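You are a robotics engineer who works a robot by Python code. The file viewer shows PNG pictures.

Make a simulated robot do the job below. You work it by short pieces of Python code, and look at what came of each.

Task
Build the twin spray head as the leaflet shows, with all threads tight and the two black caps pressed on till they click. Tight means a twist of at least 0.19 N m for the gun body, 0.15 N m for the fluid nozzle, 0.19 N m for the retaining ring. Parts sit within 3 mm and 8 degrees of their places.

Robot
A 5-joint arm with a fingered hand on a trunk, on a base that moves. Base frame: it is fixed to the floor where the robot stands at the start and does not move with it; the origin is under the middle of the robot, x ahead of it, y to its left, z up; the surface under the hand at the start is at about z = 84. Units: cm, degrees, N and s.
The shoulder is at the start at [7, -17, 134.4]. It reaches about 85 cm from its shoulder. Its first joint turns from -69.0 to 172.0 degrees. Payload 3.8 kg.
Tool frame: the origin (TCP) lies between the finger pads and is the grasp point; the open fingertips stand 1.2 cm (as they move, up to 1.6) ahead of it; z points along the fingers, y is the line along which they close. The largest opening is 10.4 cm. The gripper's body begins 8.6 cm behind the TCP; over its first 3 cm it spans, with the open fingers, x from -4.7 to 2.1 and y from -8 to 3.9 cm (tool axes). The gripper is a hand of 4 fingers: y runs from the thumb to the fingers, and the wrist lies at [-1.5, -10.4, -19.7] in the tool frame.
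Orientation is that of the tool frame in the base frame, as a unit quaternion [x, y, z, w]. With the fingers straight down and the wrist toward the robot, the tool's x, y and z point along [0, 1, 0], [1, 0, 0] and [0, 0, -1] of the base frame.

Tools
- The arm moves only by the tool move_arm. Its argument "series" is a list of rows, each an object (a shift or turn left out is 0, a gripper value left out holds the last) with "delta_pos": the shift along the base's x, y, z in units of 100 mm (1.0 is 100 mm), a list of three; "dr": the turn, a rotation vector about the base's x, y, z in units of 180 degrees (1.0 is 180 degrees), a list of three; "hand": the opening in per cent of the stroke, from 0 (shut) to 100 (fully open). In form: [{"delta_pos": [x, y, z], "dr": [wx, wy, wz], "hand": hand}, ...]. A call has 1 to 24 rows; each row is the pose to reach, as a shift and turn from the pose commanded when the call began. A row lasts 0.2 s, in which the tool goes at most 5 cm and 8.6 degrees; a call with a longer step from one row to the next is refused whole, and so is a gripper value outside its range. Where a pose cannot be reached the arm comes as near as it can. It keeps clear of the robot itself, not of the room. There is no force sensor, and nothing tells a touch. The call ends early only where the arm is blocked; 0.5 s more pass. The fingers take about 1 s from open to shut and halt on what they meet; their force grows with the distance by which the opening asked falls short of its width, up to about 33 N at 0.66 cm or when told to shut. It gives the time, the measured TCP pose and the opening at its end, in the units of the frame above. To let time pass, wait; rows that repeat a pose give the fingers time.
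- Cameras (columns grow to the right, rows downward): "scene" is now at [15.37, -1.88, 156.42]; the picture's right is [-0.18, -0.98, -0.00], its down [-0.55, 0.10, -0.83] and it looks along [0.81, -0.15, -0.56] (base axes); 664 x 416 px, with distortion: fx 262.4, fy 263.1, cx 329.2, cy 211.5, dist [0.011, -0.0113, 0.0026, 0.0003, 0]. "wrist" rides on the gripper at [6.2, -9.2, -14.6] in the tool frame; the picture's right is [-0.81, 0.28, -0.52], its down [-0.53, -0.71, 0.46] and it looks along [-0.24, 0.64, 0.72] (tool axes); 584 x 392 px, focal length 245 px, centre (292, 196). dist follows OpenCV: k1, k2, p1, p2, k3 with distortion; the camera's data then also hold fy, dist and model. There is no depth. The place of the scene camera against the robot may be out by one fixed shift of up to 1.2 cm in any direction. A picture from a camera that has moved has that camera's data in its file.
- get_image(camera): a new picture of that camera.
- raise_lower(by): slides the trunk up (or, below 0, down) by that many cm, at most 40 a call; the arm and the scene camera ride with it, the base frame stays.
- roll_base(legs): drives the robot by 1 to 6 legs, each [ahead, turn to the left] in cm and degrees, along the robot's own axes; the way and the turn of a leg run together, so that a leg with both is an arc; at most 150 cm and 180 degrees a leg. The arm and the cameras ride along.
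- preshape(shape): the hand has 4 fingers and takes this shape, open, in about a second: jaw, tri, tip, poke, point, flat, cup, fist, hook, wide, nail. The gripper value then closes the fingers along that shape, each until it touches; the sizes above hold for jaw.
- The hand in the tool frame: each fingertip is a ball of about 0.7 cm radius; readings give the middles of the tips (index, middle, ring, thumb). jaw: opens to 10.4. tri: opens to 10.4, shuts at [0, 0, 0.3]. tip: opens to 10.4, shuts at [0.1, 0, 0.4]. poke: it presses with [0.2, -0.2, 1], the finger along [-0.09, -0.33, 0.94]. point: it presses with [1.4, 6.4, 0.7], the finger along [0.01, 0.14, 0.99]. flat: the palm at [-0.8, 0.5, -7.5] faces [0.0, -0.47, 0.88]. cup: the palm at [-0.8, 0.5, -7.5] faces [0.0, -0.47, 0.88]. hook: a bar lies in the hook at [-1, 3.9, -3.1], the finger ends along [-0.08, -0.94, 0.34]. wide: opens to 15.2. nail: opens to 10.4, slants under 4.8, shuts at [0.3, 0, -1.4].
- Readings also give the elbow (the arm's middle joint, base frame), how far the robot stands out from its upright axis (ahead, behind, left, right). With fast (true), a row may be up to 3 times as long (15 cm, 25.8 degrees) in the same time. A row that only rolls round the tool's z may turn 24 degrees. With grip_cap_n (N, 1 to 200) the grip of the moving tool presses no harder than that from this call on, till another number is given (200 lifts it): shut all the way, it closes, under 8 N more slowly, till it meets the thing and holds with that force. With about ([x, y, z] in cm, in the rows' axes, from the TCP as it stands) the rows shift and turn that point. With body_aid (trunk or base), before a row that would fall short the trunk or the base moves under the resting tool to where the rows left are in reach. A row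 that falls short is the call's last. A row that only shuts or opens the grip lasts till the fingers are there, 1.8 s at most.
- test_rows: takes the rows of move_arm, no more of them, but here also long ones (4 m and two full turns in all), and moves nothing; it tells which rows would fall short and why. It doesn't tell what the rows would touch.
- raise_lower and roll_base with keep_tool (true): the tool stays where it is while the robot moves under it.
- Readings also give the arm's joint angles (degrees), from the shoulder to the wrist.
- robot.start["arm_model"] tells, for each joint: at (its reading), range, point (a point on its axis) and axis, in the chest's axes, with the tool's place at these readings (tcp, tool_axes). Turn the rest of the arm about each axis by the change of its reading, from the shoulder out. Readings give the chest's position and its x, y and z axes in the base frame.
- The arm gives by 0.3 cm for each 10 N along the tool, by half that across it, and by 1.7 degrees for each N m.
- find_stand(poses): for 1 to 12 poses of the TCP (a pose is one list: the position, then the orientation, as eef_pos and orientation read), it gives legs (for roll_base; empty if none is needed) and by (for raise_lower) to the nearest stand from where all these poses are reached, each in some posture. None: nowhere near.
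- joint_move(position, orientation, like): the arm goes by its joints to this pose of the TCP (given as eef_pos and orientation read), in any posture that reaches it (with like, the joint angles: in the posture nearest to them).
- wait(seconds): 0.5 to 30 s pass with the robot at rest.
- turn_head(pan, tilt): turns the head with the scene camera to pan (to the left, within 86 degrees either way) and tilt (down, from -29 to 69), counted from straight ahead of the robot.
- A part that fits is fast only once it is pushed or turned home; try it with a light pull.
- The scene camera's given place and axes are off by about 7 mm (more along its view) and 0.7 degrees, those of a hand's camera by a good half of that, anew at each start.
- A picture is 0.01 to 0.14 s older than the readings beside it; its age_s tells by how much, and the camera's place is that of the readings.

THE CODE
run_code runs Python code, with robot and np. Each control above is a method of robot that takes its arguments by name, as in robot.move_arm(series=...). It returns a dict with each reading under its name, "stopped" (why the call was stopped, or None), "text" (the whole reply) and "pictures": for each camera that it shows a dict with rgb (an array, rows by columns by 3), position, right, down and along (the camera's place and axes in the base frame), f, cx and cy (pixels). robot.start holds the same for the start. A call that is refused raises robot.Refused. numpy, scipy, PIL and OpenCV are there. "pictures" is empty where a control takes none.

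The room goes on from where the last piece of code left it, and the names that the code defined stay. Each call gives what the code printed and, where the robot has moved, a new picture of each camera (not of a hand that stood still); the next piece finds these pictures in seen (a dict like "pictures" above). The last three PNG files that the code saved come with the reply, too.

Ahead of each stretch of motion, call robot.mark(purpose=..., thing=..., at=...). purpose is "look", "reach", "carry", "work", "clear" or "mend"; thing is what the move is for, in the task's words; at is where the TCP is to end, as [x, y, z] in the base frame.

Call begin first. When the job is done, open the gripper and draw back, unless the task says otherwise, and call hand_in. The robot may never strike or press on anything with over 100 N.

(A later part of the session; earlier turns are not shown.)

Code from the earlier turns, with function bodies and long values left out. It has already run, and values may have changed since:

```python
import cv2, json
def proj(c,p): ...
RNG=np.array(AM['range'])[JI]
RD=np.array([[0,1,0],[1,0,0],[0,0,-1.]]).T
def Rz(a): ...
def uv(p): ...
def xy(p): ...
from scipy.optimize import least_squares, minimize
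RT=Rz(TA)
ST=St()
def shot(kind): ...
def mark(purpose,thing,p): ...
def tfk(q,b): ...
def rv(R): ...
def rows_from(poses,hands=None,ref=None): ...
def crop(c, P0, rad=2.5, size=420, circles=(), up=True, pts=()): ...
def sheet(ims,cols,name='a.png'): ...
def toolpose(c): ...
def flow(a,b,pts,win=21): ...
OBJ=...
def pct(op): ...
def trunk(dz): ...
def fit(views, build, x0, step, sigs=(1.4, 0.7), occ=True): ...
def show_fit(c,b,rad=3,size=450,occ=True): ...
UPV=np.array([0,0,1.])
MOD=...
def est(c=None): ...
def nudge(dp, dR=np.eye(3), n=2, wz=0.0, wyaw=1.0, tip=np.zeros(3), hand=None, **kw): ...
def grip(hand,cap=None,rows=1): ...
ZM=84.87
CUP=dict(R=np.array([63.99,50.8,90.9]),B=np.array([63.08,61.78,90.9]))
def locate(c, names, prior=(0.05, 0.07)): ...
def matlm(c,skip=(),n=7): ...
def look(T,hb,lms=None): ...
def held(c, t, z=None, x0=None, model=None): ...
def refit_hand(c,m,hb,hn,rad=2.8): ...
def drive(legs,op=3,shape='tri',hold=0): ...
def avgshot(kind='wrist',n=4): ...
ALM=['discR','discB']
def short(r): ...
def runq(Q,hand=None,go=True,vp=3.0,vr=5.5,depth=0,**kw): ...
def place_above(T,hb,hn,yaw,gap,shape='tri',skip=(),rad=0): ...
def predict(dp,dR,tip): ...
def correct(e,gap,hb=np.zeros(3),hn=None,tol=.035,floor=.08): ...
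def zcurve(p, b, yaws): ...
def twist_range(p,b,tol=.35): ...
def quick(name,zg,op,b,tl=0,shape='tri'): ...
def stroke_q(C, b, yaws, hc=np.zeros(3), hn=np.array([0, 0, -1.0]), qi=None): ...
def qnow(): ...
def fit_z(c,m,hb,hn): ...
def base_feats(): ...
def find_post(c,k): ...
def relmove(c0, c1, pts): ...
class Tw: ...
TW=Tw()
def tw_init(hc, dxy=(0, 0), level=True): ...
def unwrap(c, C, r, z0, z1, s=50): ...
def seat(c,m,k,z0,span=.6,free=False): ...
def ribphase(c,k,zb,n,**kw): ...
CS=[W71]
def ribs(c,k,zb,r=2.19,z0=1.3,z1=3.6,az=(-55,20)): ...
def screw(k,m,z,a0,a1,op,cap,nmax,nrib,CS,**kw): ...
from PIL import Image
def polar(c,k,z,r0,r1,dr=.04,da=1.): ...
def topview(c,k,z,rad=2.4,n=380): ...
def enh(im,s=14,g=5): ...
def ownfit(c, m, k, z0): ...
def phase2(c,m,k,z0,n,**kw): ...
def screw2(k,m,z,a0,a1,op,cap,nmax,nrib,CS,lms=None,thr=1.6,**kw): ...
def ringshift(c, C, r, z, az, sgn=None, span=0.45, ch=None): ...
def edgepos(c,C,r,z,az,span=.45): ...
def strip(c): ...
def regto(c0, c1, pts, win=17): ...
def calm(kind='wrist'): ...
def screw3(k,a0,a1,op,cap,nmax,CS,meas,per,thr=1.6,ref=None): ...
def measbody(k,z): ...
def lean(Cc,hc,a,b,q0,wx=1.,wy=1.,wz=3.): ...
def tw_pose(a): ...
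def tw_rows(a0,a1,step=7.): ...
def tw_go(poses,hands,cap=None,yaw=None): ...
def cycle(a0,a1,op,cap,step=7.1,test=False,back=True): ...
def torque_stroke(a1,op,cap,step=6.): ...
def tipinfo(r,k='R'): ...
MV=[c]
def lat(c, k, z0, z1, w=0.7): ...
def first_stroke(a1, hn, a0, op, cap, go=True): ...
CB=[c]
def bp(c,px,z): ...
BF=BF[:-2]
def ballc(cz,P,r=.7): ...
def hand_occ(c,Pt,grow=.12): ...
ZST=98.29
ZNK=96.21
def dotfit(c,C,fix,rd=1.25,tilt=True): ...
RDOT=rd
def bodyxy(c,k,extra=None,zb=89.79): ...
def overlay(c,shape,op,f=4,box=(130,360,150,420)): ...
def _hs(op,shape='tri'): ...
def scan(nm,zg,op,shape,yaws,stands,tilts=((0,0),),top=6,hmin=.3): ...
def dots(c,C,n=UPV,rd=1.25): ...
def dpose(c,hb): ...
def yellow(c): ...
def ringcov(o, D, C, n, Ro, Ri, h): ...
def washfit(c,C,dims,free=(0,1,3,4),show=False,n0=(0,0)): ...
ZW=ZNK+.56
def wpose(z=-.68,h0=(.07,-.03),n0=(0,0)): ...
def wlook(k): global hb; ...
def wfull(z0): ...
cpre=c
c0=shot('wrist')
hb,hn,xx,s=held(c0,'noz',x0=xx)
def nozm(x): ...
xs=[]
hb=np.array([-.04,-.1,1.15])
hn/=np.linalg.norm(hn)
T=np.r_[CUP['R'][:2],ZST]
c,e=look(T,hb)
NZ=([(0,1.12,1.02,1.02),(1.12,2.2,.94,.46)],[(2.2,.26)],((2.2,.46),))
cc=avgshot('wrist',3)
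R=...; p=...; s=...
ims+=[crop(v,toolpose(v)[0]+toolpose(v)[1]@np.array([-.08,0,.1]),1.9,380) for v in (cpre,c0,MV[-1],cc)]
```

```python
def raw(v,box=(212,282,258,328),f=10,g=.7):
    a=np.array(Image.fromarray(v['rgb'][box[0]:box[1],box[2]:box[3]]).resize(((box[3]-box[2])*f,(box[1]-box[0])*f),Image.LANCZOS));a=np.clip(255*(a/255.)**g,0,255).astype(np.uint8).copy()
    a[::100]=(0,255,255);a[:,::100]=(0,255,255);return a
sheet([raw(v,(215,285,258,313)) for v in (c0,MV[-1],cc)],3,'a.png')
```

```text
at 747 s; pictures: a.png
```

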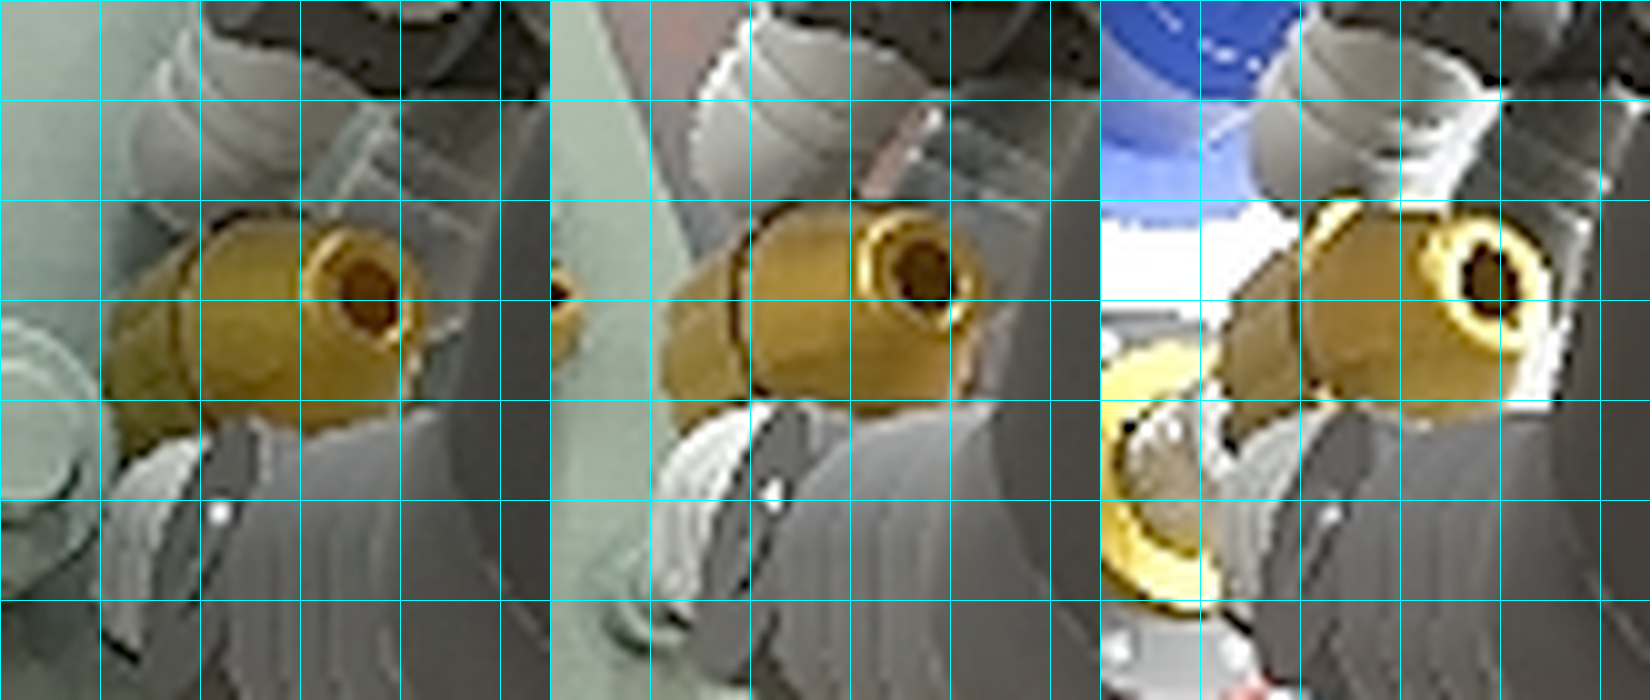

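```python
PP=[(513,252),(378,186),(372,215),(384,262),(490,280),(346,146)]
for v in (cpre,MV[-1],cc,c,CS[3],CS[8],CB[20],CB[19]): print(flow(c0,v,PP,15).round(1).ravel().tolist())
```

```text
[0.10000000149011612, 0.20000000298023224, -0.30000001192092896, 0.10000000149011612, -0.20000000298023224, 1.7000000476837158, 0.8999999761581421, 2.0, 0.0, 0.20000000298023224, -0.30000001192092896, -0.0]
[0.20000000298023224, 11.699999809265137, -0.800000011920929, -0.10000000149011612, 0.20000000298023224, 6.0, 0.30000001192092896, -0.20000000298023224, 0.0, 0.20000000298023224, -1.5, 3.9000000953674316]
[-0.4000000059604645, -0.10000000149011612, 0.30000001192092896, 0.5, -0.10000000149011612, -1.399999976158142, 0.20000000298023224, -0.30000001192092896, -1.2999999523162842, 0.5, -0.20000000298023224, -0.30000001192092896]
[3.700000047683716, -11.199999809265137, 0.800000011920929, 0.6000000238418579, 0.0, -4.800000190734863, 0.20000000298023224, -0.10000000149011612, -1.7000000476837158, 0.800000011920929, 0.0, -0.699999988079071]
[10.100000381469727, -22.600000381469727, 2.299999952316284, 2.5, 0.10000000149011612, -5.300000190734863, 2.0, 3.5999999046325684, -0.20000000298023224, -0.20000000298023224, 0.20000000298023224, -0.800000011920929]
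[8.899999618530273, -19.600000381469727, 2.0, 2.4000000953674316, 2.5, 1.2999999523162842, 2.200000047683716, 4.0, -0.20000000298023224, -0.10000000149011612, 0.10000000149011612, -0.6000000238418579]
[12.899999618530273, -26.299999237060547, 3.799999952316284, 4.199999809265137, 0.10000000149011612, -9.300000190734863, -0.6000000238418579, -2.4000000953674316, 1.7999999523162842, -7.099999904632568, 1.0, -2.0999999046325684]
[15.199999809265137, -29.700000762939453, 4.300000190734863, 4.400000095367432, 0.10000000149011612, -11.0, -0.699999988079071, -2.5999999046325684, 2.799999952316284, -11.100000381469727, 11.300000190734863, -0.800000011920929]
at 747 s; pictures: none, as the robot has not moved
```

```python
sheet([raw(v,(120,170,330,385)) for v in (c0,MV[-1],cc)]+[raw(v,(225,275,470,525)) for v in (c0,MV[-1],cc)],3,'a.png')
```

```text
at 747 s; pictures: a.png
```

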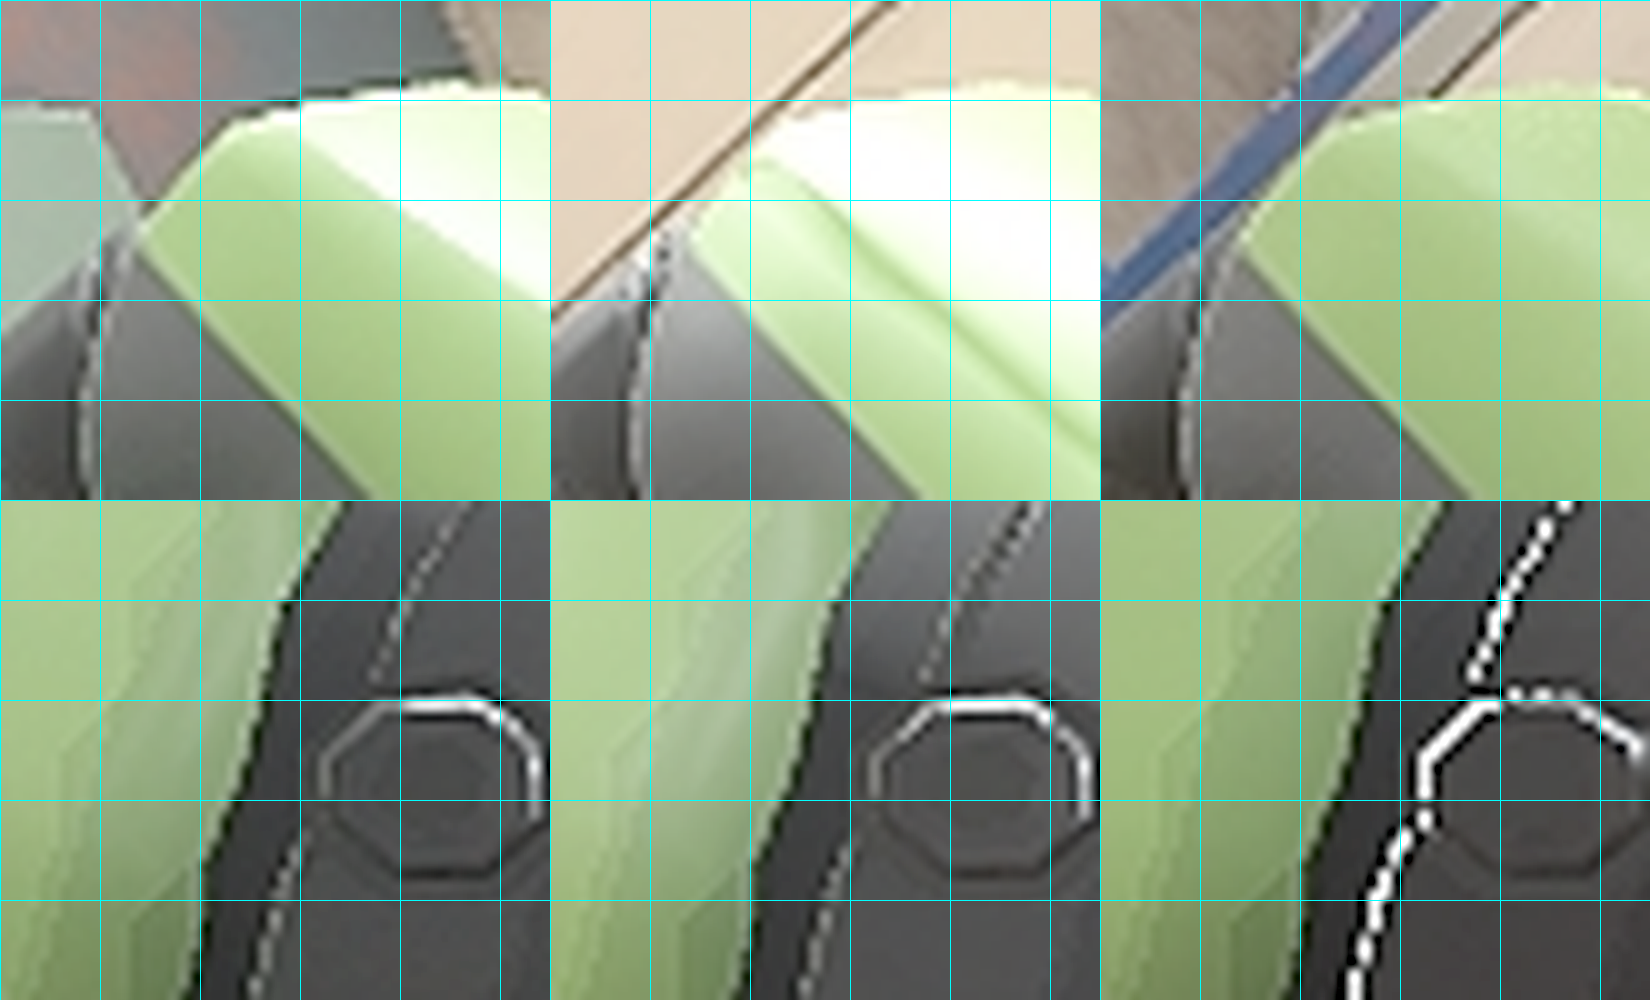

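```python
hb=np.array([-.06,-.08,1.05]);hn=np.array([-.02,.045,-1.]);hn/=np.linalg.norm(hn)
def nlook(k):
    global hb
    c=avgshot('wrist',2);r=locate(c,ALM);est(c);b=bodyxy(c,k);p,R=toolpose(c)
    f=lambda x:(NZ[0],NZ[1],p+R@np.array([x[0],x[1],hb[2]]),R@hn,NZ[2]);x,s=fit([c],f,hb[:2],.04,sigs=(1.2,.7));hb=np.r_[x,hb[2]];e=p+R@hb-T-np.r_[b[0],0]
    print(b,'noz-T',e.round(3),round(s,2),'tool',hb.round(3),'tilt',np.degrees((R@hn)[:2]).round(1),ST.op,ST.tips[[0,1,3]].tolist())
    return c,e,np.hstack([show_fit(c,f(x),2.,500),crop(c,T,2.,500,[(T,.59),(np.r_[T[:2],ZW+.4],1.12)])])
c,e,im=nlook('R')
def correct2(e,gap,tol=.045):
    dz=0;n=np.hypot(*e[:2])
    if n>tol:
        dp=-np.r_[e[:2],0]*max(n-.05,.6*n)/n;d,_=nudge(dp,n=1,tip=hb,wz=1,wyaw=.1);dz=d[2]
    if abs(gap-e[2]-dz)>.05: trunk(gap-e[2]-dz)
correct2(e,.25)
c,e,im=nlook('R');sheet([im],1,'c1.png')
```

```text
(array([ 0.01, -0.04]), np.float64(1.29)) noz-T [0.03 0.03 1.3 ] 1.78 tool [-0.05 -0.14  1.05] tilt [ 2.1 -1.3] 1.39 [[0.87, 1.13, 0.37], [-0.89, 1.28, 0.43], [0.0, -1.72, 0.21]]
(array([ 0.03, -0.01]), np.float64(1.24)) noz-T [ 0.1  -0.02  0.15] 1.67 tool [-0.05 -0.15  1.05] tilt [ 2.1 -1.3] 1.39 [[0.87, 1.13, 0.37], [-0.89, 1.28, 0.43], [0.0, -1.72, 0.21]]
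at 748 s; pictures: scene, wrist, c1.png
```

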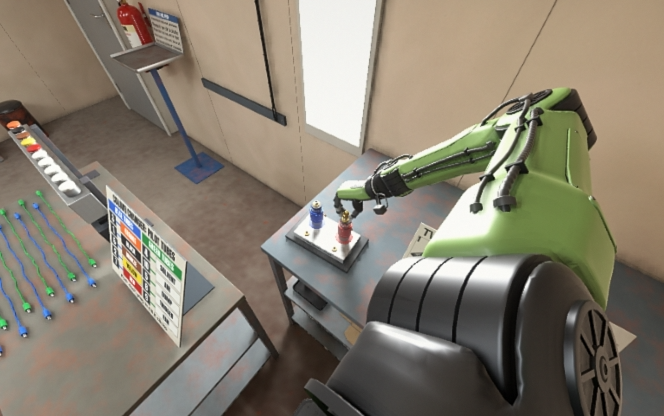

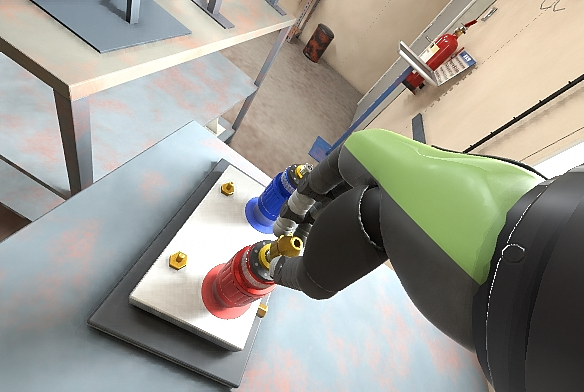

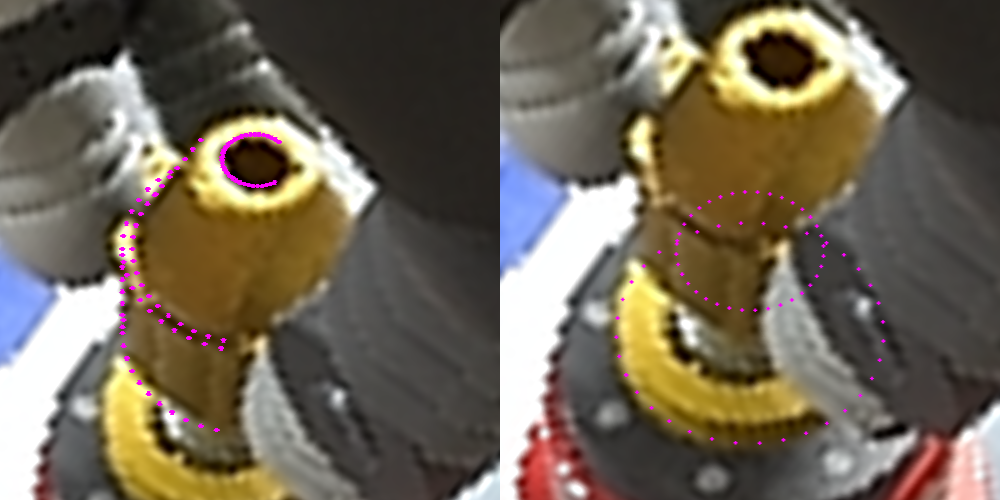

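```python
d,_=nudge([-.09,.02,0],n=1,tip=hb,wz=1,wyaw=.1)
hn=np.array([-.015,.025,-1.]);hn/=np.linalg.norm(hn)
c,e,im=nlook('R');sheet([im],1,'c1.png');cA=c
```

```text
(array([-0.  , -0.03]), np.float64(1.25)) noz-T [-0.02 -0.02  0.19] 1.67 tool [-0.05 -0.12  1.05] tilt [ 1.8 -2.6] 1.39 [[0.87, 1.13, 0.37], [-0.89, 1.19, 0.42], [0.0, -1.72, 0.21]]
at 748 s; pictures: scene, wrist, c1.png
```

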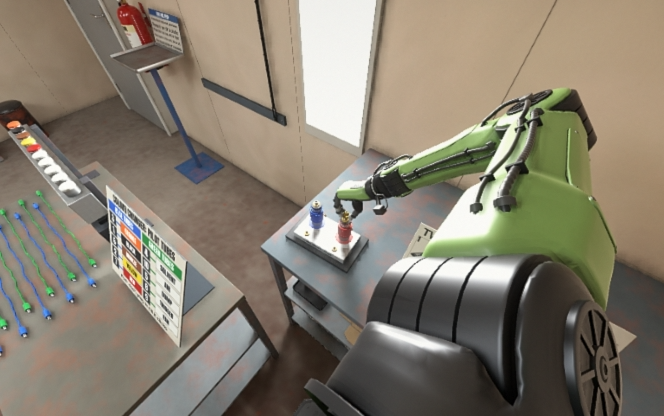

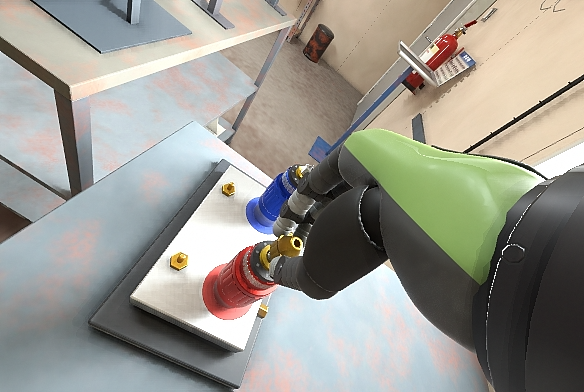

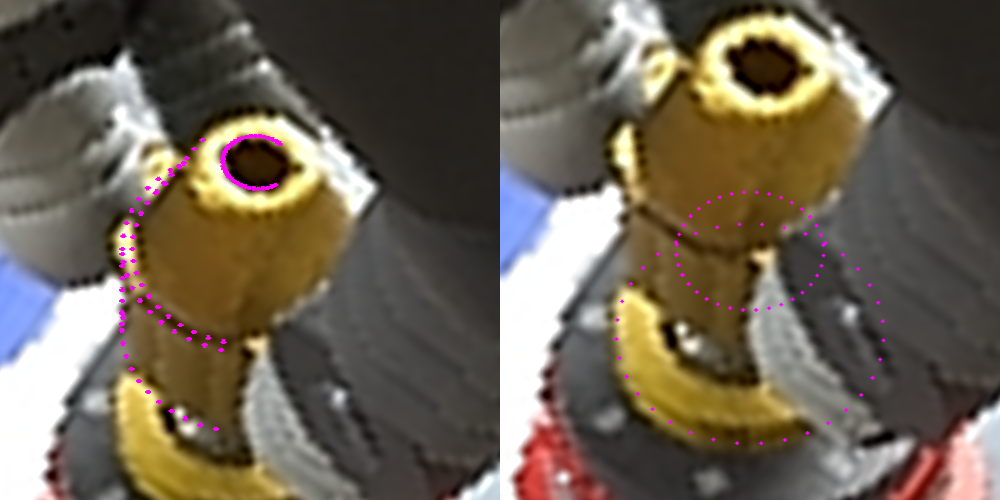

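```python
trunk(-.6);c,e,im=nlook('R');sheet([im],1,'c1.png');print(relmove(cA,c,BF));cB=c
```

```text
(array([-0.01,  0.02]), np.float64(1.17)) noz-T [-0.04 -0.02 -0.51] 1.46 tool [-0.03 -0.11  1.05] tilt [ 1.9 -2.4] 1.38 [[0.87, 1.13, 0.37], [-0.89, 1.19, 0.42], [0.0, -1.72, 0.21]]
(array([-0.03,  0.  , -0.69]), np.float64(0.3034751221032934))
at 749 s; pictures: scene, wrist, c1.png
```

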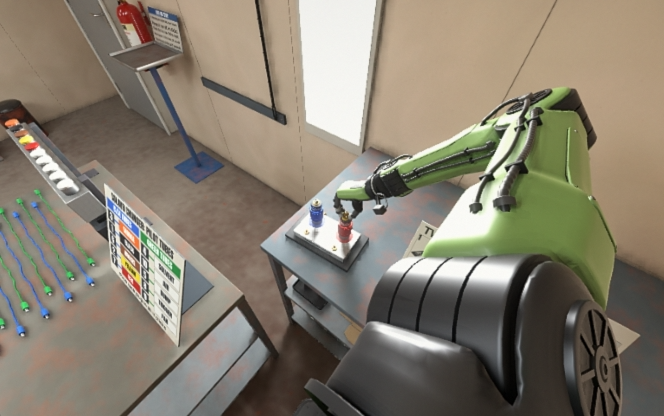

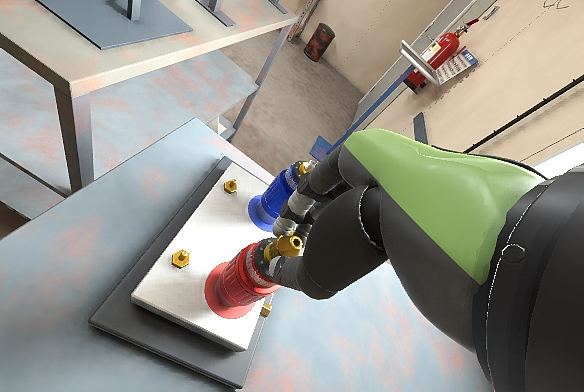

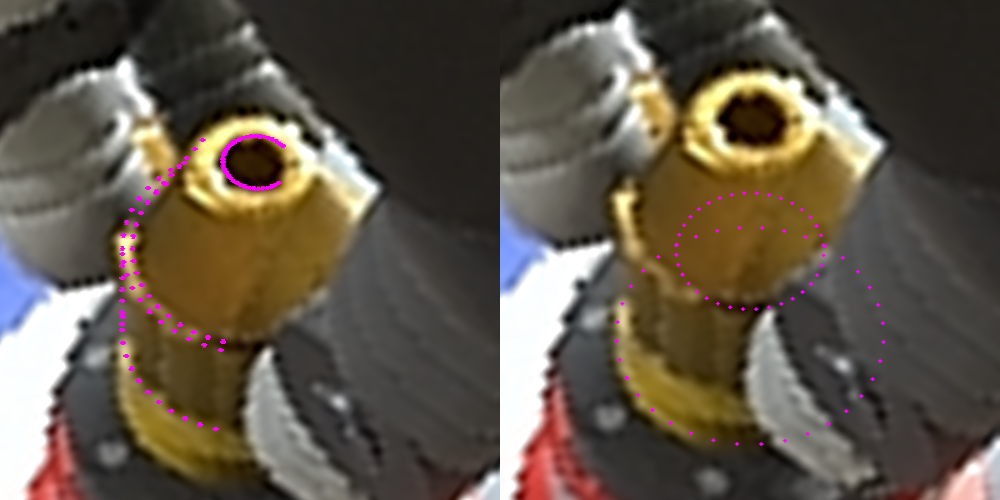

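```python
trunk(-.35);c,e,im=nlook('R');sheet([im],1,'c1.png');print(relmove(cB,c,BF),seat(c,NZ,'R',97.5));cC=c
```

```text
(array([-0.  ,  0.02]), np.float64(1.2)) noz-T [-0.    0.11 -0.67] 1.45 tool [-0.09  0.01  1.05] tilt [ 1.9 -2.5] 1.43 [[0.82, 1.09, 0.43], [-0.89, 1.19, 0.42], [0.0, -1.72, 0.21]]
(array([ 0.  ,  0.02, -0.15]), np.float64(0.20584681025380291)) (np.float64(97.712), np.float64(1.48))
at 750 s; pictures: scene, wrist, c1.png
```

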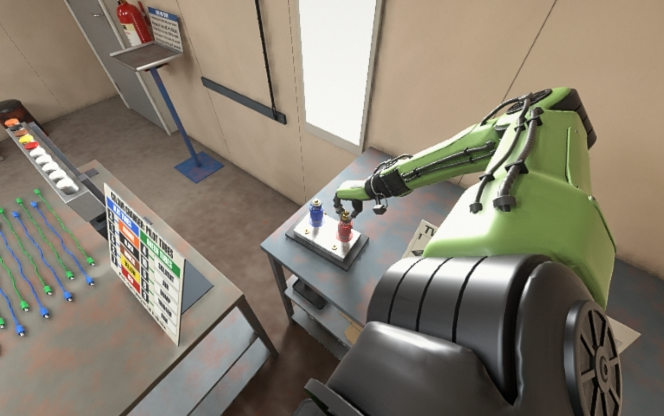

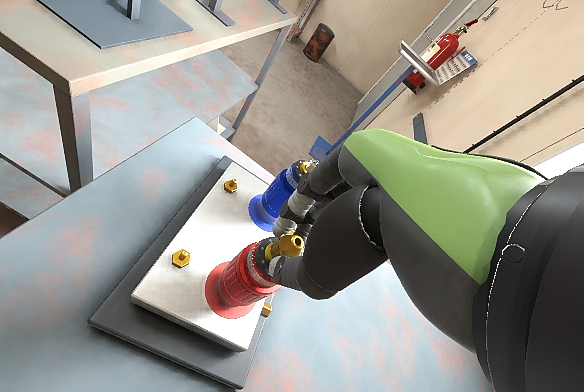

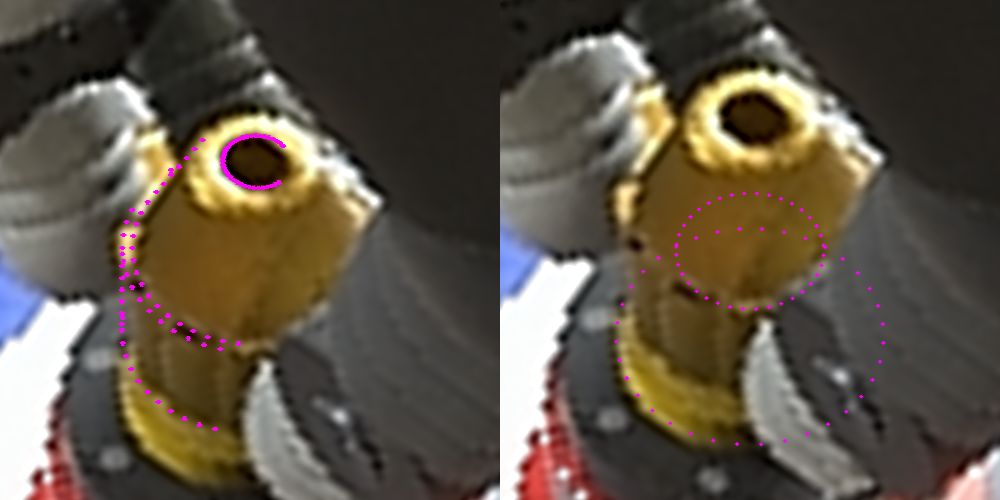

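```python
tw_init(np.array([-.03,-.08,.4]));print(TW.C,TW.yaw,TW.b,'tool by camera',ST.pe+ST.Re@TW.hc,np.degrees(rv((Rz(TW.yaw)@RD).T@TW.cur[1])))
for db in (0,.3,.6):
    out=[]
    for a in range(110,40,-6):
        q,t,dz=lean(TW.C,TW.hc,a,TW.b+[0,0,0,db],TW.q,2,1,25);out.append((a,*t,dz))
    print(db);print(np.array(out).T.round(1))
```

```text
[63.98 50.86 98.25] 96.23690990135621 [ 13.04  13.69  89.28 142.3 ] tool by camera [63.95 50.79 98.26] [-4.18  0.56 -0.  ]
0
[[110.  104.   98.   92.   86.   80.   74.   68.   62.   56.   50.   44. ]
 [ -0.8  -0.7  -0.5  -0.1   0.4  -0.1  -0.3  -0.1  -0.1  -0.8  -1.5  -2. ]
 [ -8.1  -5.5  -2.9  -0.5   1.5  -2.5  -1.4  -0.2  -0.    0.7   2.6   5.3]
 [  0.1   0.1   0.1   0.   -0.1  -0.1  -0.   -0.   -0.   -0.   -0.   -0. ]]
0.3
[[110.  104.   98.   92.   86.   80.   74.   68.   62.   56.   50.   44. ]
 [ -2.   -2.   -1.8  -1.5  -1.1  -0.6   0.2   1.5   1.   -0.1  -0.9  -0.7]
 [-10.1  -7.5  -4.9  -2.6  -0.7   0.8   1.8   0.3  -0.7   0.1   2.4   6.3]
 [  0.2   0.2   0.1   0.1   0.1   0.1   0.1   0.1   0.   -0.   -0.    0. ]]
0.6
[[110.  104.   98.   92.   86.   80.   74.   68.   62.   56.   50.   44. ]
 [ -3.3  -3.6  -3.7  -3.7  -3.5  -3.2  -2.9  -2.7  -2.5  -2.5  -2.7  -3.2]
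 [-11.8  -9.   -6.2  -3.4  -0.8   1.7   4.2   6.6   9.1  11.7  14.3  16.7]
 [  0.2   0.2   0.2   0.2   0.2   0.2   0.2   0.2   0.2   0.2   0.1   0.1]]
at 750 s; pictures: none, as the robot has not moved
```

```python
def lean(Cc,hc,a,b,q0,wx=1.,wy=1.,wz=3.,t0=(0,0)):
    R0_=Rz(a)@RD
    def f(q):
        p,R=tfk(q,b);e=np.degrees(rv(R0_.T@R));d=p+R@hc-Cc;return np.r_[d[:2]*100,d[2]*wz,e[2]*10,(e[0]-t0[0])*wx,(e[1]-t0[1])*wy]
    o=least_squares(f,np.clip(q0,RNG[:,0]+1.6,RNG[:,1]-1.6),bounds=(RNG[:,0]+1.5,RNG[:,1]-1.5));p,R=tfk(o.x,b);return o.x,np.degrees(rv(R0_.T@R))[:2],(p+R@hc-Cc)[2]
TW.wz=22
def tw_pose(a):
    q,t,dz=lean(TW.C,TW.hc,a,TW.b,TW.q,2,1,TW.wz);return tfk(q,TW.b),q
def first_stroke(a1,a0,op,cap,go=True):
    n=int(np.ceil(abs(TW.yaw-a1)/6.5));t0=np.degrees(rv((Rz(TW.yaw)@RD).T@TW.cur[1]))[:2];F=[];log=[]
    for i,a in enumerate(np.linspace(TW.yaw,a1,n+1)[1:]):
        q,t,dz=lean(TW.C,TW.hc,a,TW.b,TW.q,2,2,12,t0*(1-(i+1)/n));F.append(tfk(q,TW.b));log.append((*t,dz))
    print(np.array(log).T.round(2))
    F+=[F[-1]];Bk=[F[-1]]+tw_rows(a1,a0,7.1)
    if not go: return robot.test_rows(series=rows_from(F+Bk,[0]*len(F)+[pct(op)]*len(Bk),TW.cur))['text'].split('\n')[0]
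    return tw_go(F+Bk,[0]*len(F)+[pct(op)]*len(Bk),cap,a0)
TW.C=TW.C+[.02,-.02,.1]
t=first_stroke(56,108,3.1,6,go=False);print(t);assert 'every' in t
mark('work','fluid nozzle',ST.p)
assert first_stroke(56,108,3.1,6)
c=avgshot('wrist',2);print(locate(c,ALM),bodyxy(c,'R'),seat(c,NZ,'R',97.7),ST.p);CN=[c]
p,R=toolpose(c);print('axis in tool',R.T@(np.r_[CUP['R'][:2],98.2]-p))
sheet([show_fit(c,(NZ[0],NZ[1],np.r_[CUP['R'][:2],97.72],UPV,NZ[2]),2.2,600),crop(c,np.r_[CUP['R'][:2],98.8],2.2,600)],2,'c1.png')
```

```text
[[-2.69 -1.87 -1.67 -1.7  -1.26 -0.67 -1.01]
 [ 1.07  0.57 -0.13 -0.24  0.09  0.07  0.24]
 [-0.25 -0.36 -0.33 -0.19 -0.03 -0.01 -0.09]]
every row is in reach
[[-2.69 -1.87 -1.67 -1.7  -1.26 -0.67 -1.01]
 [ 1.07  0.57 -0.13 -0.24  0.09  0.07  0.24]
 [-0.25 -0.36 -0.33 -0.19 -0.03 -0.01 -0.09]]
Traceback (most recent call last):
  File "code212", line 20, in <module>
    assert first_stroke(56,108,3.1,6)
           ~~~~~~~~~~~~^^^^^^^^^^^^^^
  File "code212", line 16, in first_stroke
    return tw_go(F+Bk,[0]*len(F)+[pct(op)]*len(Bk),cap,a0)
  File "code119", line 8, in tw_go
    upd(robot.move_arm(series=rows_from(poses,hands,TW.cur),**kw));TW.cur=poses[-1];TW.yaw=yaw_of(poses[-1][1]) if yaw is None else yaw
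        ~~~~~~~~~~~~~~^^^^^^^^^^^^^^^^^^^^^^^^^^^^^^^^^^^^^^^^^^^
Refused: row 13 steps farther than a row can; nothing moved
at 750 s; pictures: scene, wrist
```

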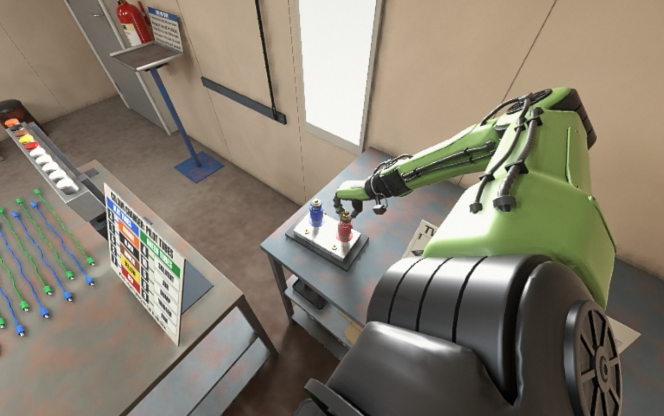

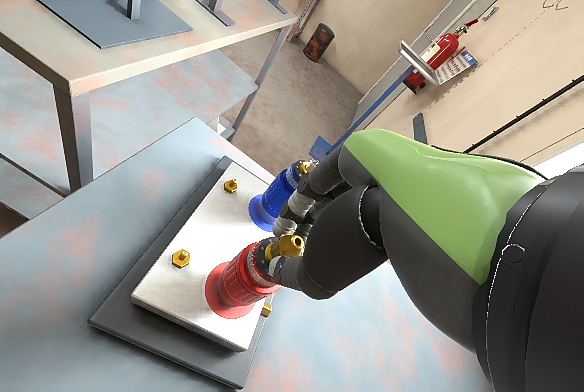

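```python
def tw_trunk(dz,dC=None):
    trunk(dz);TW.b=TW.b+[0,0,0,dz];TW.cur=(TW.cur[0]+[0,0,dz],TW.cur[1]);TW.C=TW.C+[0,0,dz if dC is None else dC]
def steps(F): return max(np.degrees(np.linalg.norm(rv(b[1]@a[1].T))) for a,b in zip(F[:-1],F[1:]))
def first_stroke(a1,a0,op,cap,go=True,wz=25):
    n=int(np.ceil(abs(TW.yaw-a1)/6.5));t0=np.degrees(rv((Rz(TW.yaw)@RD).T@TW.cur[1]))[:2];F=[];log=[]
    for i,a in enumerate(np.linspace(TW.yaw,a1,n+1)[1:]):
        q,t,dz=lean(TW.C,TW.hc,a,TW.b,TW.q,2,2,wz,t0*(1-(i+1)/n));F.append(tfk(q,TW.b));log.append((*t,dz))
    F+=[F[-1]];Bk=[F[-1]]+tw_rows(a1,a0,7.1)
    if not go: print(np.array(log).T.round(2),'largest step %.1f'%steps([TW.cur]+F+Bk));return steps([TW.cur]+F+Bk)<8.5
    return tw_go(F+Bk,[0]*len(F)+[pct(op)]*len(Bk),cap,a0)
tw_trunk(.22,-.02)
assert first_stroke(56,108,3.1,6,go=False)
assert first_stroke(56,108,3.1,6)
c=avgshot('wrist',2);print(locate(c,ALM),bodyxy(c,'R'),seat(c,NZ,'R',97.7),ST.p);CN=[c]
p,R=toolpose(c);print('axis in tool',R.T@(np.r_[CUP['R'][:2],98.2]-p))
sheet([show_fit(c,(NZ[0],NZ[1],np.r_[CUP['R'][:2],97.72],UPV,NZ[2]),2.2,600),crop(c,np.r_[CUP['R'][:2],98.8],2.2,600)],2,'c1.png')
```

```text
[[-2.89 -1.68 -1.61 -1.83 -0.04  0.3  -0.52]
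 [ 0.91  0.63 -0.19  0.33  0.65  0.02  0.16]
 [-0.04 -0.1  -0.09  0.01  0.07  0.03 -0.01]] largest step 7.0
(['discR', 'discB'], array([-0.02,  0.01,  0.  ,  0.02,  0.01, -0.03]), array([-0.25, -0.14,  0.45,  0.15])) (array([0.01, 0.05]), np.float64(1.18)) (np.float64(97.793), np.float64(1.43)) [63.95 50.76 98.72]
axis in tool [ 0.07 -0.06  0.5 ]
at 755 s; pictures: scene, wrist, c1.png
```

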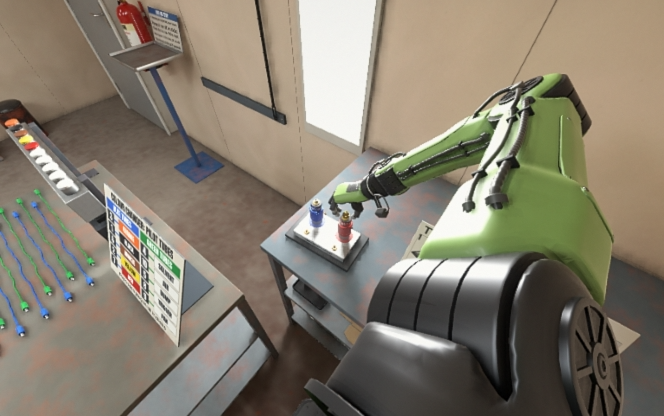

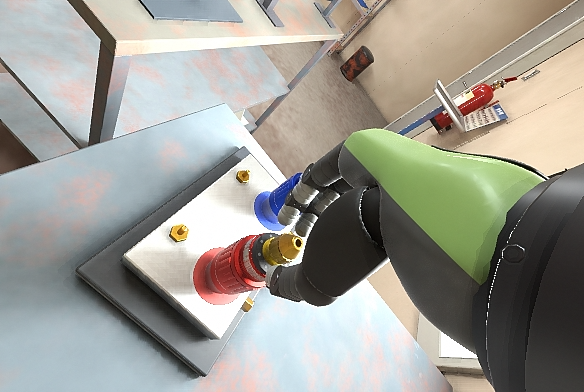

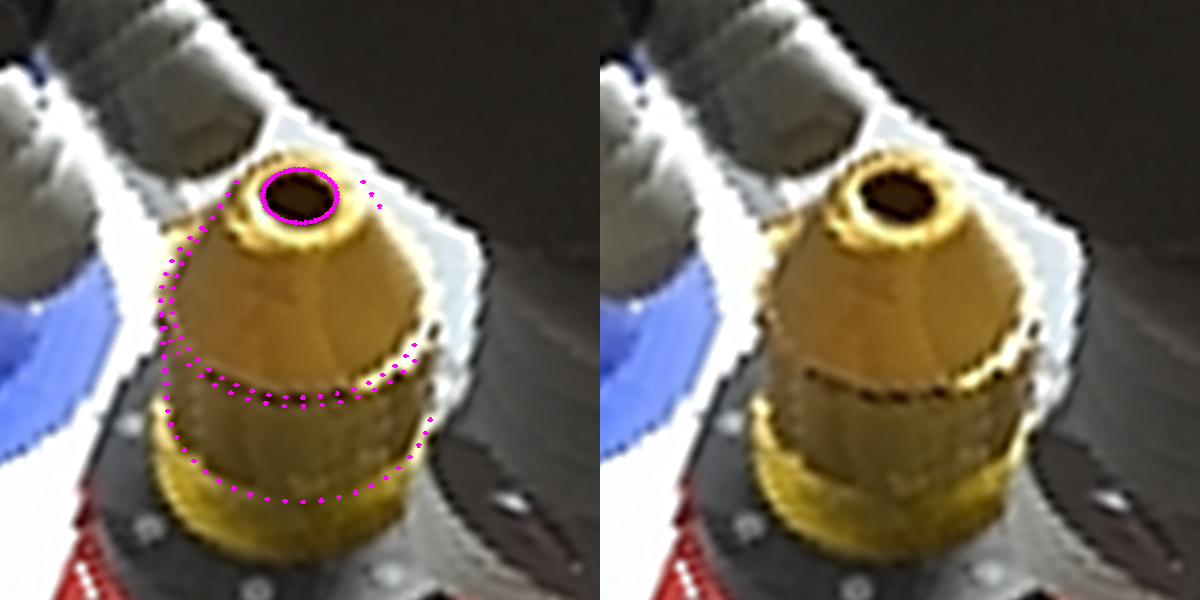

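```python
def holez(c,k,z):
    P=np.r_[CUP[k][:2],z+2.2];u=np.ravel(proj(c,xy(P)));g=c['rgb'].astype(float)[...,0]
    for it in range(5):
        Y,X=np.mgrid[int(u[1])-7:int(u[1])+9,int(u[0])-7:int(u[0])+9];r=np.hypot(X-u[0],Y-u[1]);w=np.clip(130-g[Y,X],0,60)*np.clip(5.6-r,0,1);u=np.array([(w*X).sum(),(w*Y).sum()])/w.sum()
    zs=np.arange(z-1,z+1,.005);U=proj(c,np.c_[np.tile(CUP[k][:2],(len(zs),1)),zs+2.2]@RT.T);d=np.linalg.norm(U-u,axis=1);return zs[d.argmin()],d.min()
def nribs(c,k,z):
    a,g,im=ribs(c,k,z,r=1.02,z0=.15,z1=.95,az=(-65,45));return a,g,im
def nmeas(k):
    def f(c):
        z,dl=holez(c,k,f.z);f.z=z;a,g,im=nribs(c,k,z);w=np.hanning(len(g));S=[(w*g*np.exp(-1j*n*np.radians(a))).sum()/w.sum() for n in (f.n,)]
        return (-np.degrees(np.angle(S[0]))/f.n)%(360/f.n),abs(S[0]),z,dl
    f.z=97.75;f.n=12;return f
mR=nmeas('R');print(mR(CN[0]),cycle(108,44,3.1,7,test=True),steps(tw_rows(108,44,7.1)))
screw3('R',108,44,3.1,7,3,CN,mR,30,thr=0)
sheet([cv2.resize(nribs(c,'R',holez(c,'R',97.7)[0])[2][::-1],(660,160),interpolation=cv2.INTER_CUBIC) for c in CN],2,'a.png')
for c in CN:
    a,g,im=nribs(c,'R',holez(c,'R',97.7)[0]);w=np.hanning(len(g));print([round(abs((w*g*np.exp(-1j*n*np.radians(a))).sum()/w.sum()),3) for n in (8,10,12,14,16,18,20,24,28)])
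sheet([crop(c,np.r_[CUP['R'][:2],98.6],1.9,380) for c in CN],4,'c1.png')
```

```text
(np.float64(18.072226518284694), np.float64(0.01186069097132908), np.float64(97.68999999999915), np.float64(0.1426227824700555)) (24, 'every row is in reach') 7.242267971471275
1 761.9 turn mod 30: -8.8 [0.006, 97.685, 0.01] [-0.03  0.    0.08 -0.31 -0.25  0.33] 1.61
2 768.8 turn mod 30: 8.2 [0.004, 97.63, 0.023] [ 0.22  0.08 -0.02 -0.23 -0.08  0.38] 0.07
3 775.9 turn mod 30: -1.7 [0.01, 97.57, 0.176] [ 0.28  0.04 -0.09 -0.16 -0.03  0.47] 58.11
[np.float64(0.016), np.float64(0.009), np.float64(0.012), np.float64(0.022), np.float64(0.019), np.float64(0.01), np.float64(0.009), np.float64(0.015), np.float64(0.004)]
[np.float64(0.024), np.float64(0.016), np.float64(0.006), np.float64(0.023), np.float64(0.027), np.float64(0.018), np.float64(0.012), np.float64(0.006), np.float64(0.009)]
[np.float64(0.017), np.float64(0.011), np.float64(0.004), np.float64(0.017), np.float64(0.019), np.float64(0.01), np.float64(0.006), np.float64(0.002), np.float64(0.011)]
[np.float64(0.02), np.float64(0.012), np.float64(0.01), np.float64(0.026), np.float64(0.027), np.float64(0.016), np.float64(0.012), np.float64(0.002), np.float64(0.004)]
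at 776 s; pictures: scene, wrist, a.png, c1.png
```

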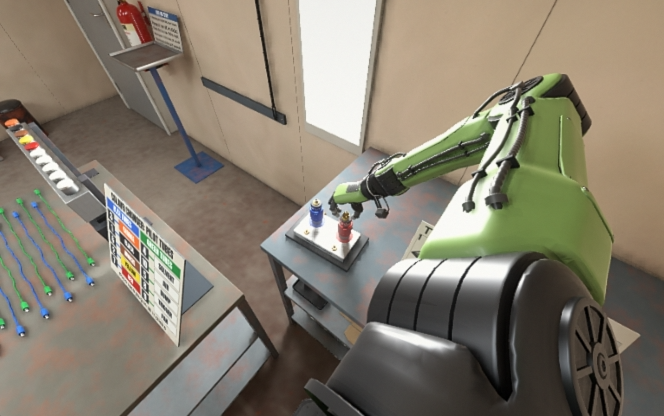

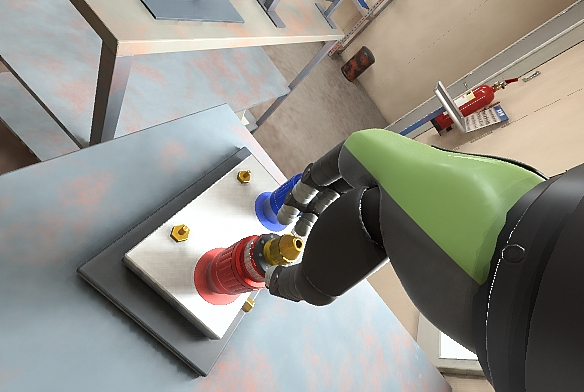

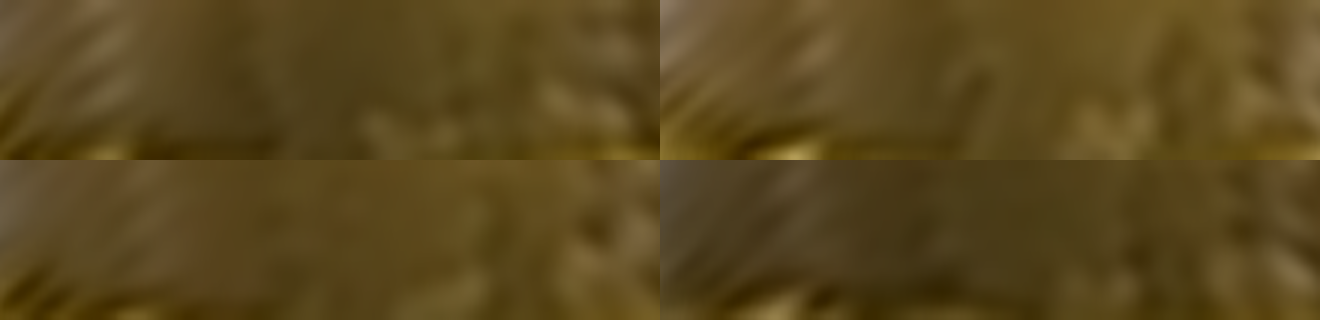

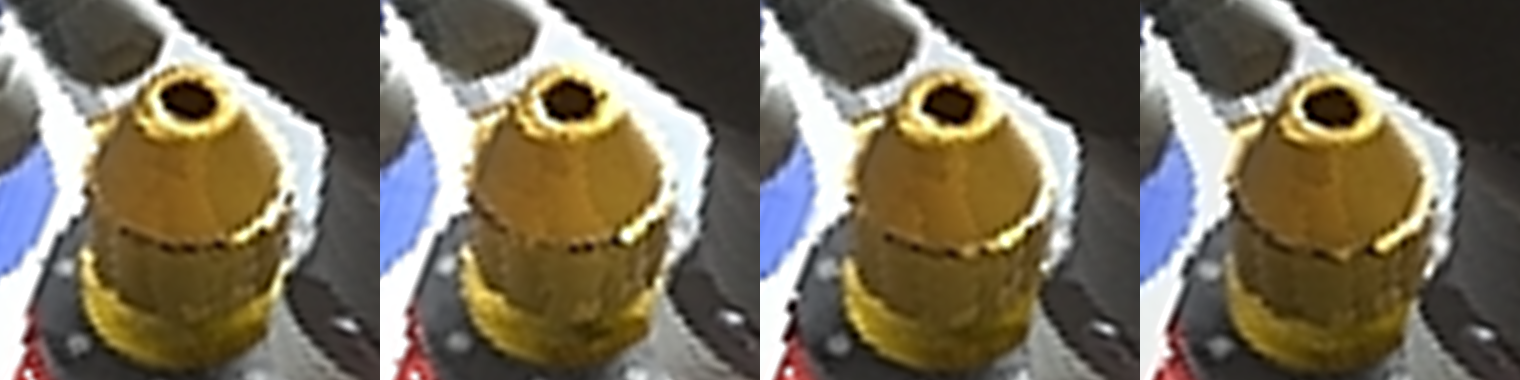

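```python
def dotz(c,k,ref):
    # apparent height shift of the disc's dots against the first picture
    if 'dots' not in ref:
        ph,o=dots(ref,np.r_[CUP[k][:2],ZNK+.56],UPV,RDOT);oc=uv(ref['position']);P=[bp(ref,u,ZNK+.56) for _,u in o];d=(oc[:2]-CUP[k][:2])/np.linalg.norm(oc[:2]-CUP[k][:2])
        ref['dots']=[p for p in P if (p[:2]-CUP[k][:2])@d>0 and abs(np.linalg.norm(p[:2]-CUP[k][:2])-RDOT)<.2 and not hand_occ(ref,p[None],.15)[0]]
    g=c['rgb'].astype(float).mean(2);out=[]
    for P in ref['dots']:
        u0=np.ravel(proj(c,xy(P)));u=u0.copy();e=(np.ravel(proj(c,xy(P+[0,0,.1])))-u0)/.1
        for it in range(6):
            Y,X=np.mgrid[int(u[1])-4:int(u[1])+6,int(u[0])-4:int(u[0])+6];r2=(X-u[0])**2+(Y-u[1])**2;bg=np.median(g[Y,X][(r2>5)&(r2<10)]);w=np.clip(g[Y,X]-bg,0,None)*np.exp(-(r2/5.5)**2);u=np.array([(w*X).sum(),(w*Y).sum()])/w.sum()
        out.append((u-u0)@e/(e@e))
    return np.mean(out),len(out)
def nmeas(k,CN):
    def f(c):
        z,dl=holez(c,k,f.z);f.z=z;d,n=dotz(c,k,CN[0]);return 0.,z-d,d,n
    f.z=97.7;return f
mR=nmeas('R',CN);print([np.round(mR(c)[1:],3).tolist() for c in CN])
screw3('R',108,44,3.1,7,5,CN,mR,30,thr=-1)
sheet([crop(c,np.r_[CUP['R'][:2],98.3],1.9,380) for c in CN[-4:]],4,'c1.png')
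```

```text
[[97.692, -0.002, 3.0], [97.643, 0.042, 3.0], [97.644, -0.014, 3.0], [97.608, -0.038, 3.0]]
4 783.1 turn mod 30: 0.0 [97.617, -0.022, 3.0] [ 0.06  0.01 -0.05 -0.33 -0.13  0.42] 0.08
5 790.1 turn mod 30: 0.0 [97.592, 0.028, 3.0] [ 0.16  0.04 -0.01 -0.32 -0.22  0.3 ] 0.09
6 796.9 turn mod 30: 0.0 [97.591, -0.021, 3.0] [ 0.11  0.12  0.02 -0.33 -0.2   0.26] 0.06
7 803.8 turn mod 30: 0.0 [97.557, 0.028, 3.0] [ 0.    0.13 -0.02 -0.36 -0.38  0.09] 2.19
8 810.5 turn mod 30: 0.0 [97.534, 0.041, 3.0] [-0.08  0.01  0.03 -0.31 -0.2   0.12] 1.14
at 811 s; pictures: scene, wrist, c1.png
```

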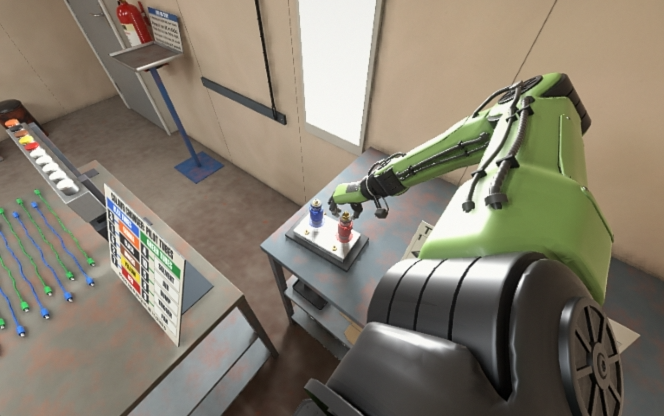

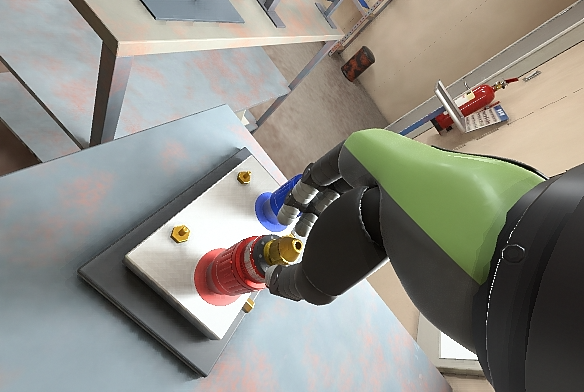

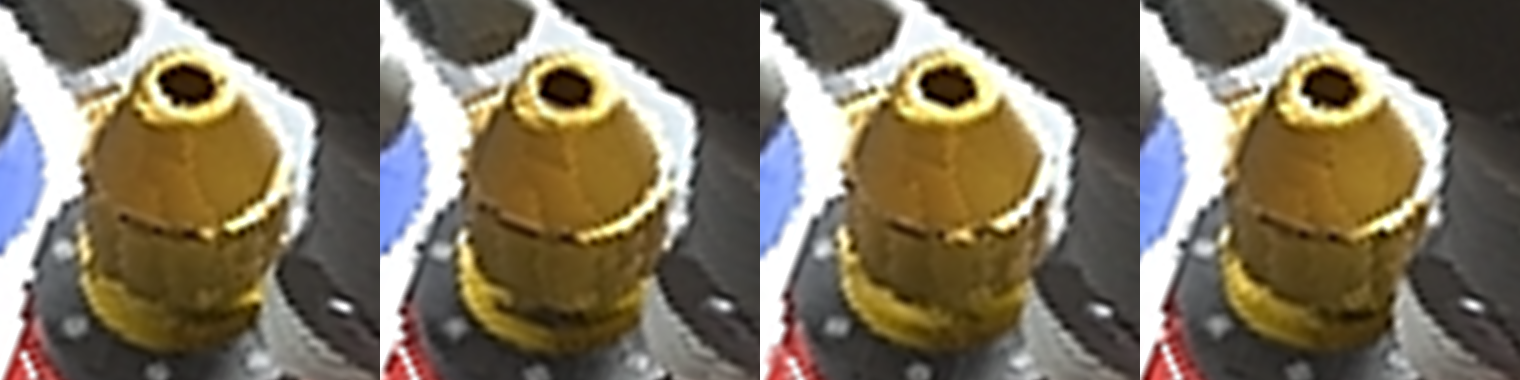

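```python
screw3('R',108,44,3.1,7,4,CN,mR,30,thr=-1)
tw_trunk(-.28)
screw3('R',108,44,3.1,7,7,CN,mR,30,thr=-1)
sheet([crop(c,np.r_[CUP['R'][:2],98.1],1.9,380) for c in CN[-4:]],4,'c1.png')
```

```text
9 817.5 turn mod 30: 0.0 [97.536, 0.009, 3.0] [-0.    0.11  0.1  -0.25 -0.1   0.36] 1.16
10 824.2 turn mod 30: 0.0 [97.514, 0.011, 3.0] [-0.06  0.03  0.04  0.07 -0.01 -0.08] 0.07
11 831.0 turn mod 30: 0.0 [97.51, -0.065, 3.0] [ 0.08  0.1  -0.03 -0.22 -0.01  0.12] 0.11
12 837.9 turn mod 30: 0.0 [97.493, 0.002, 3.0] [ 0.02  0.09  0.05 -0.35 -0.08  0.29] 0.05
13 845.4 turn mod 30: 0.0 [97.474, 0.021, 3.0] [ 0.09  0.07 -0.06 -0.43 -0.18  0.43] 0.11
14 852.3 turn mod 30: 0.0 [97.438, -0.013, 3.0] [ 0.26  0.01 -0.12 -0.36 -0.02  0.41] 16.69
15 859.1 turn mod 30: 0.0 [97.435, 0.035, 3.0] [ 0.02 -0.01 -0.03 -0.27 -0.25  0.17] 1.85
16 865.8 turn mod 30: 0.0 [97.418, -0.008, 3.0] [ 0.06  0.16 -0.06 -0.26 -0.02  0.12] 0.07
17 872.5 turn mod 30: 0.0 [97.39, 0.04, 3.0] [ 0.01 -0.01 -0.03 -0.18 -0.14 -0.  ] 1.22
18 879.3 turn mod 30: 0.0 [97.377, 0.033, 3.0] [-0.03  0.19 -0.   -0.3  -0.03 -0.24] 1.45
19 886.2 turn mod 30: 0.0 [97.395, -0.055, 3.0] [ 0.01  0.16  0.07 -0.34 -0.02 -0.38] 0.13
at 886 s; pictures: scene, wrist, c1.png
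```

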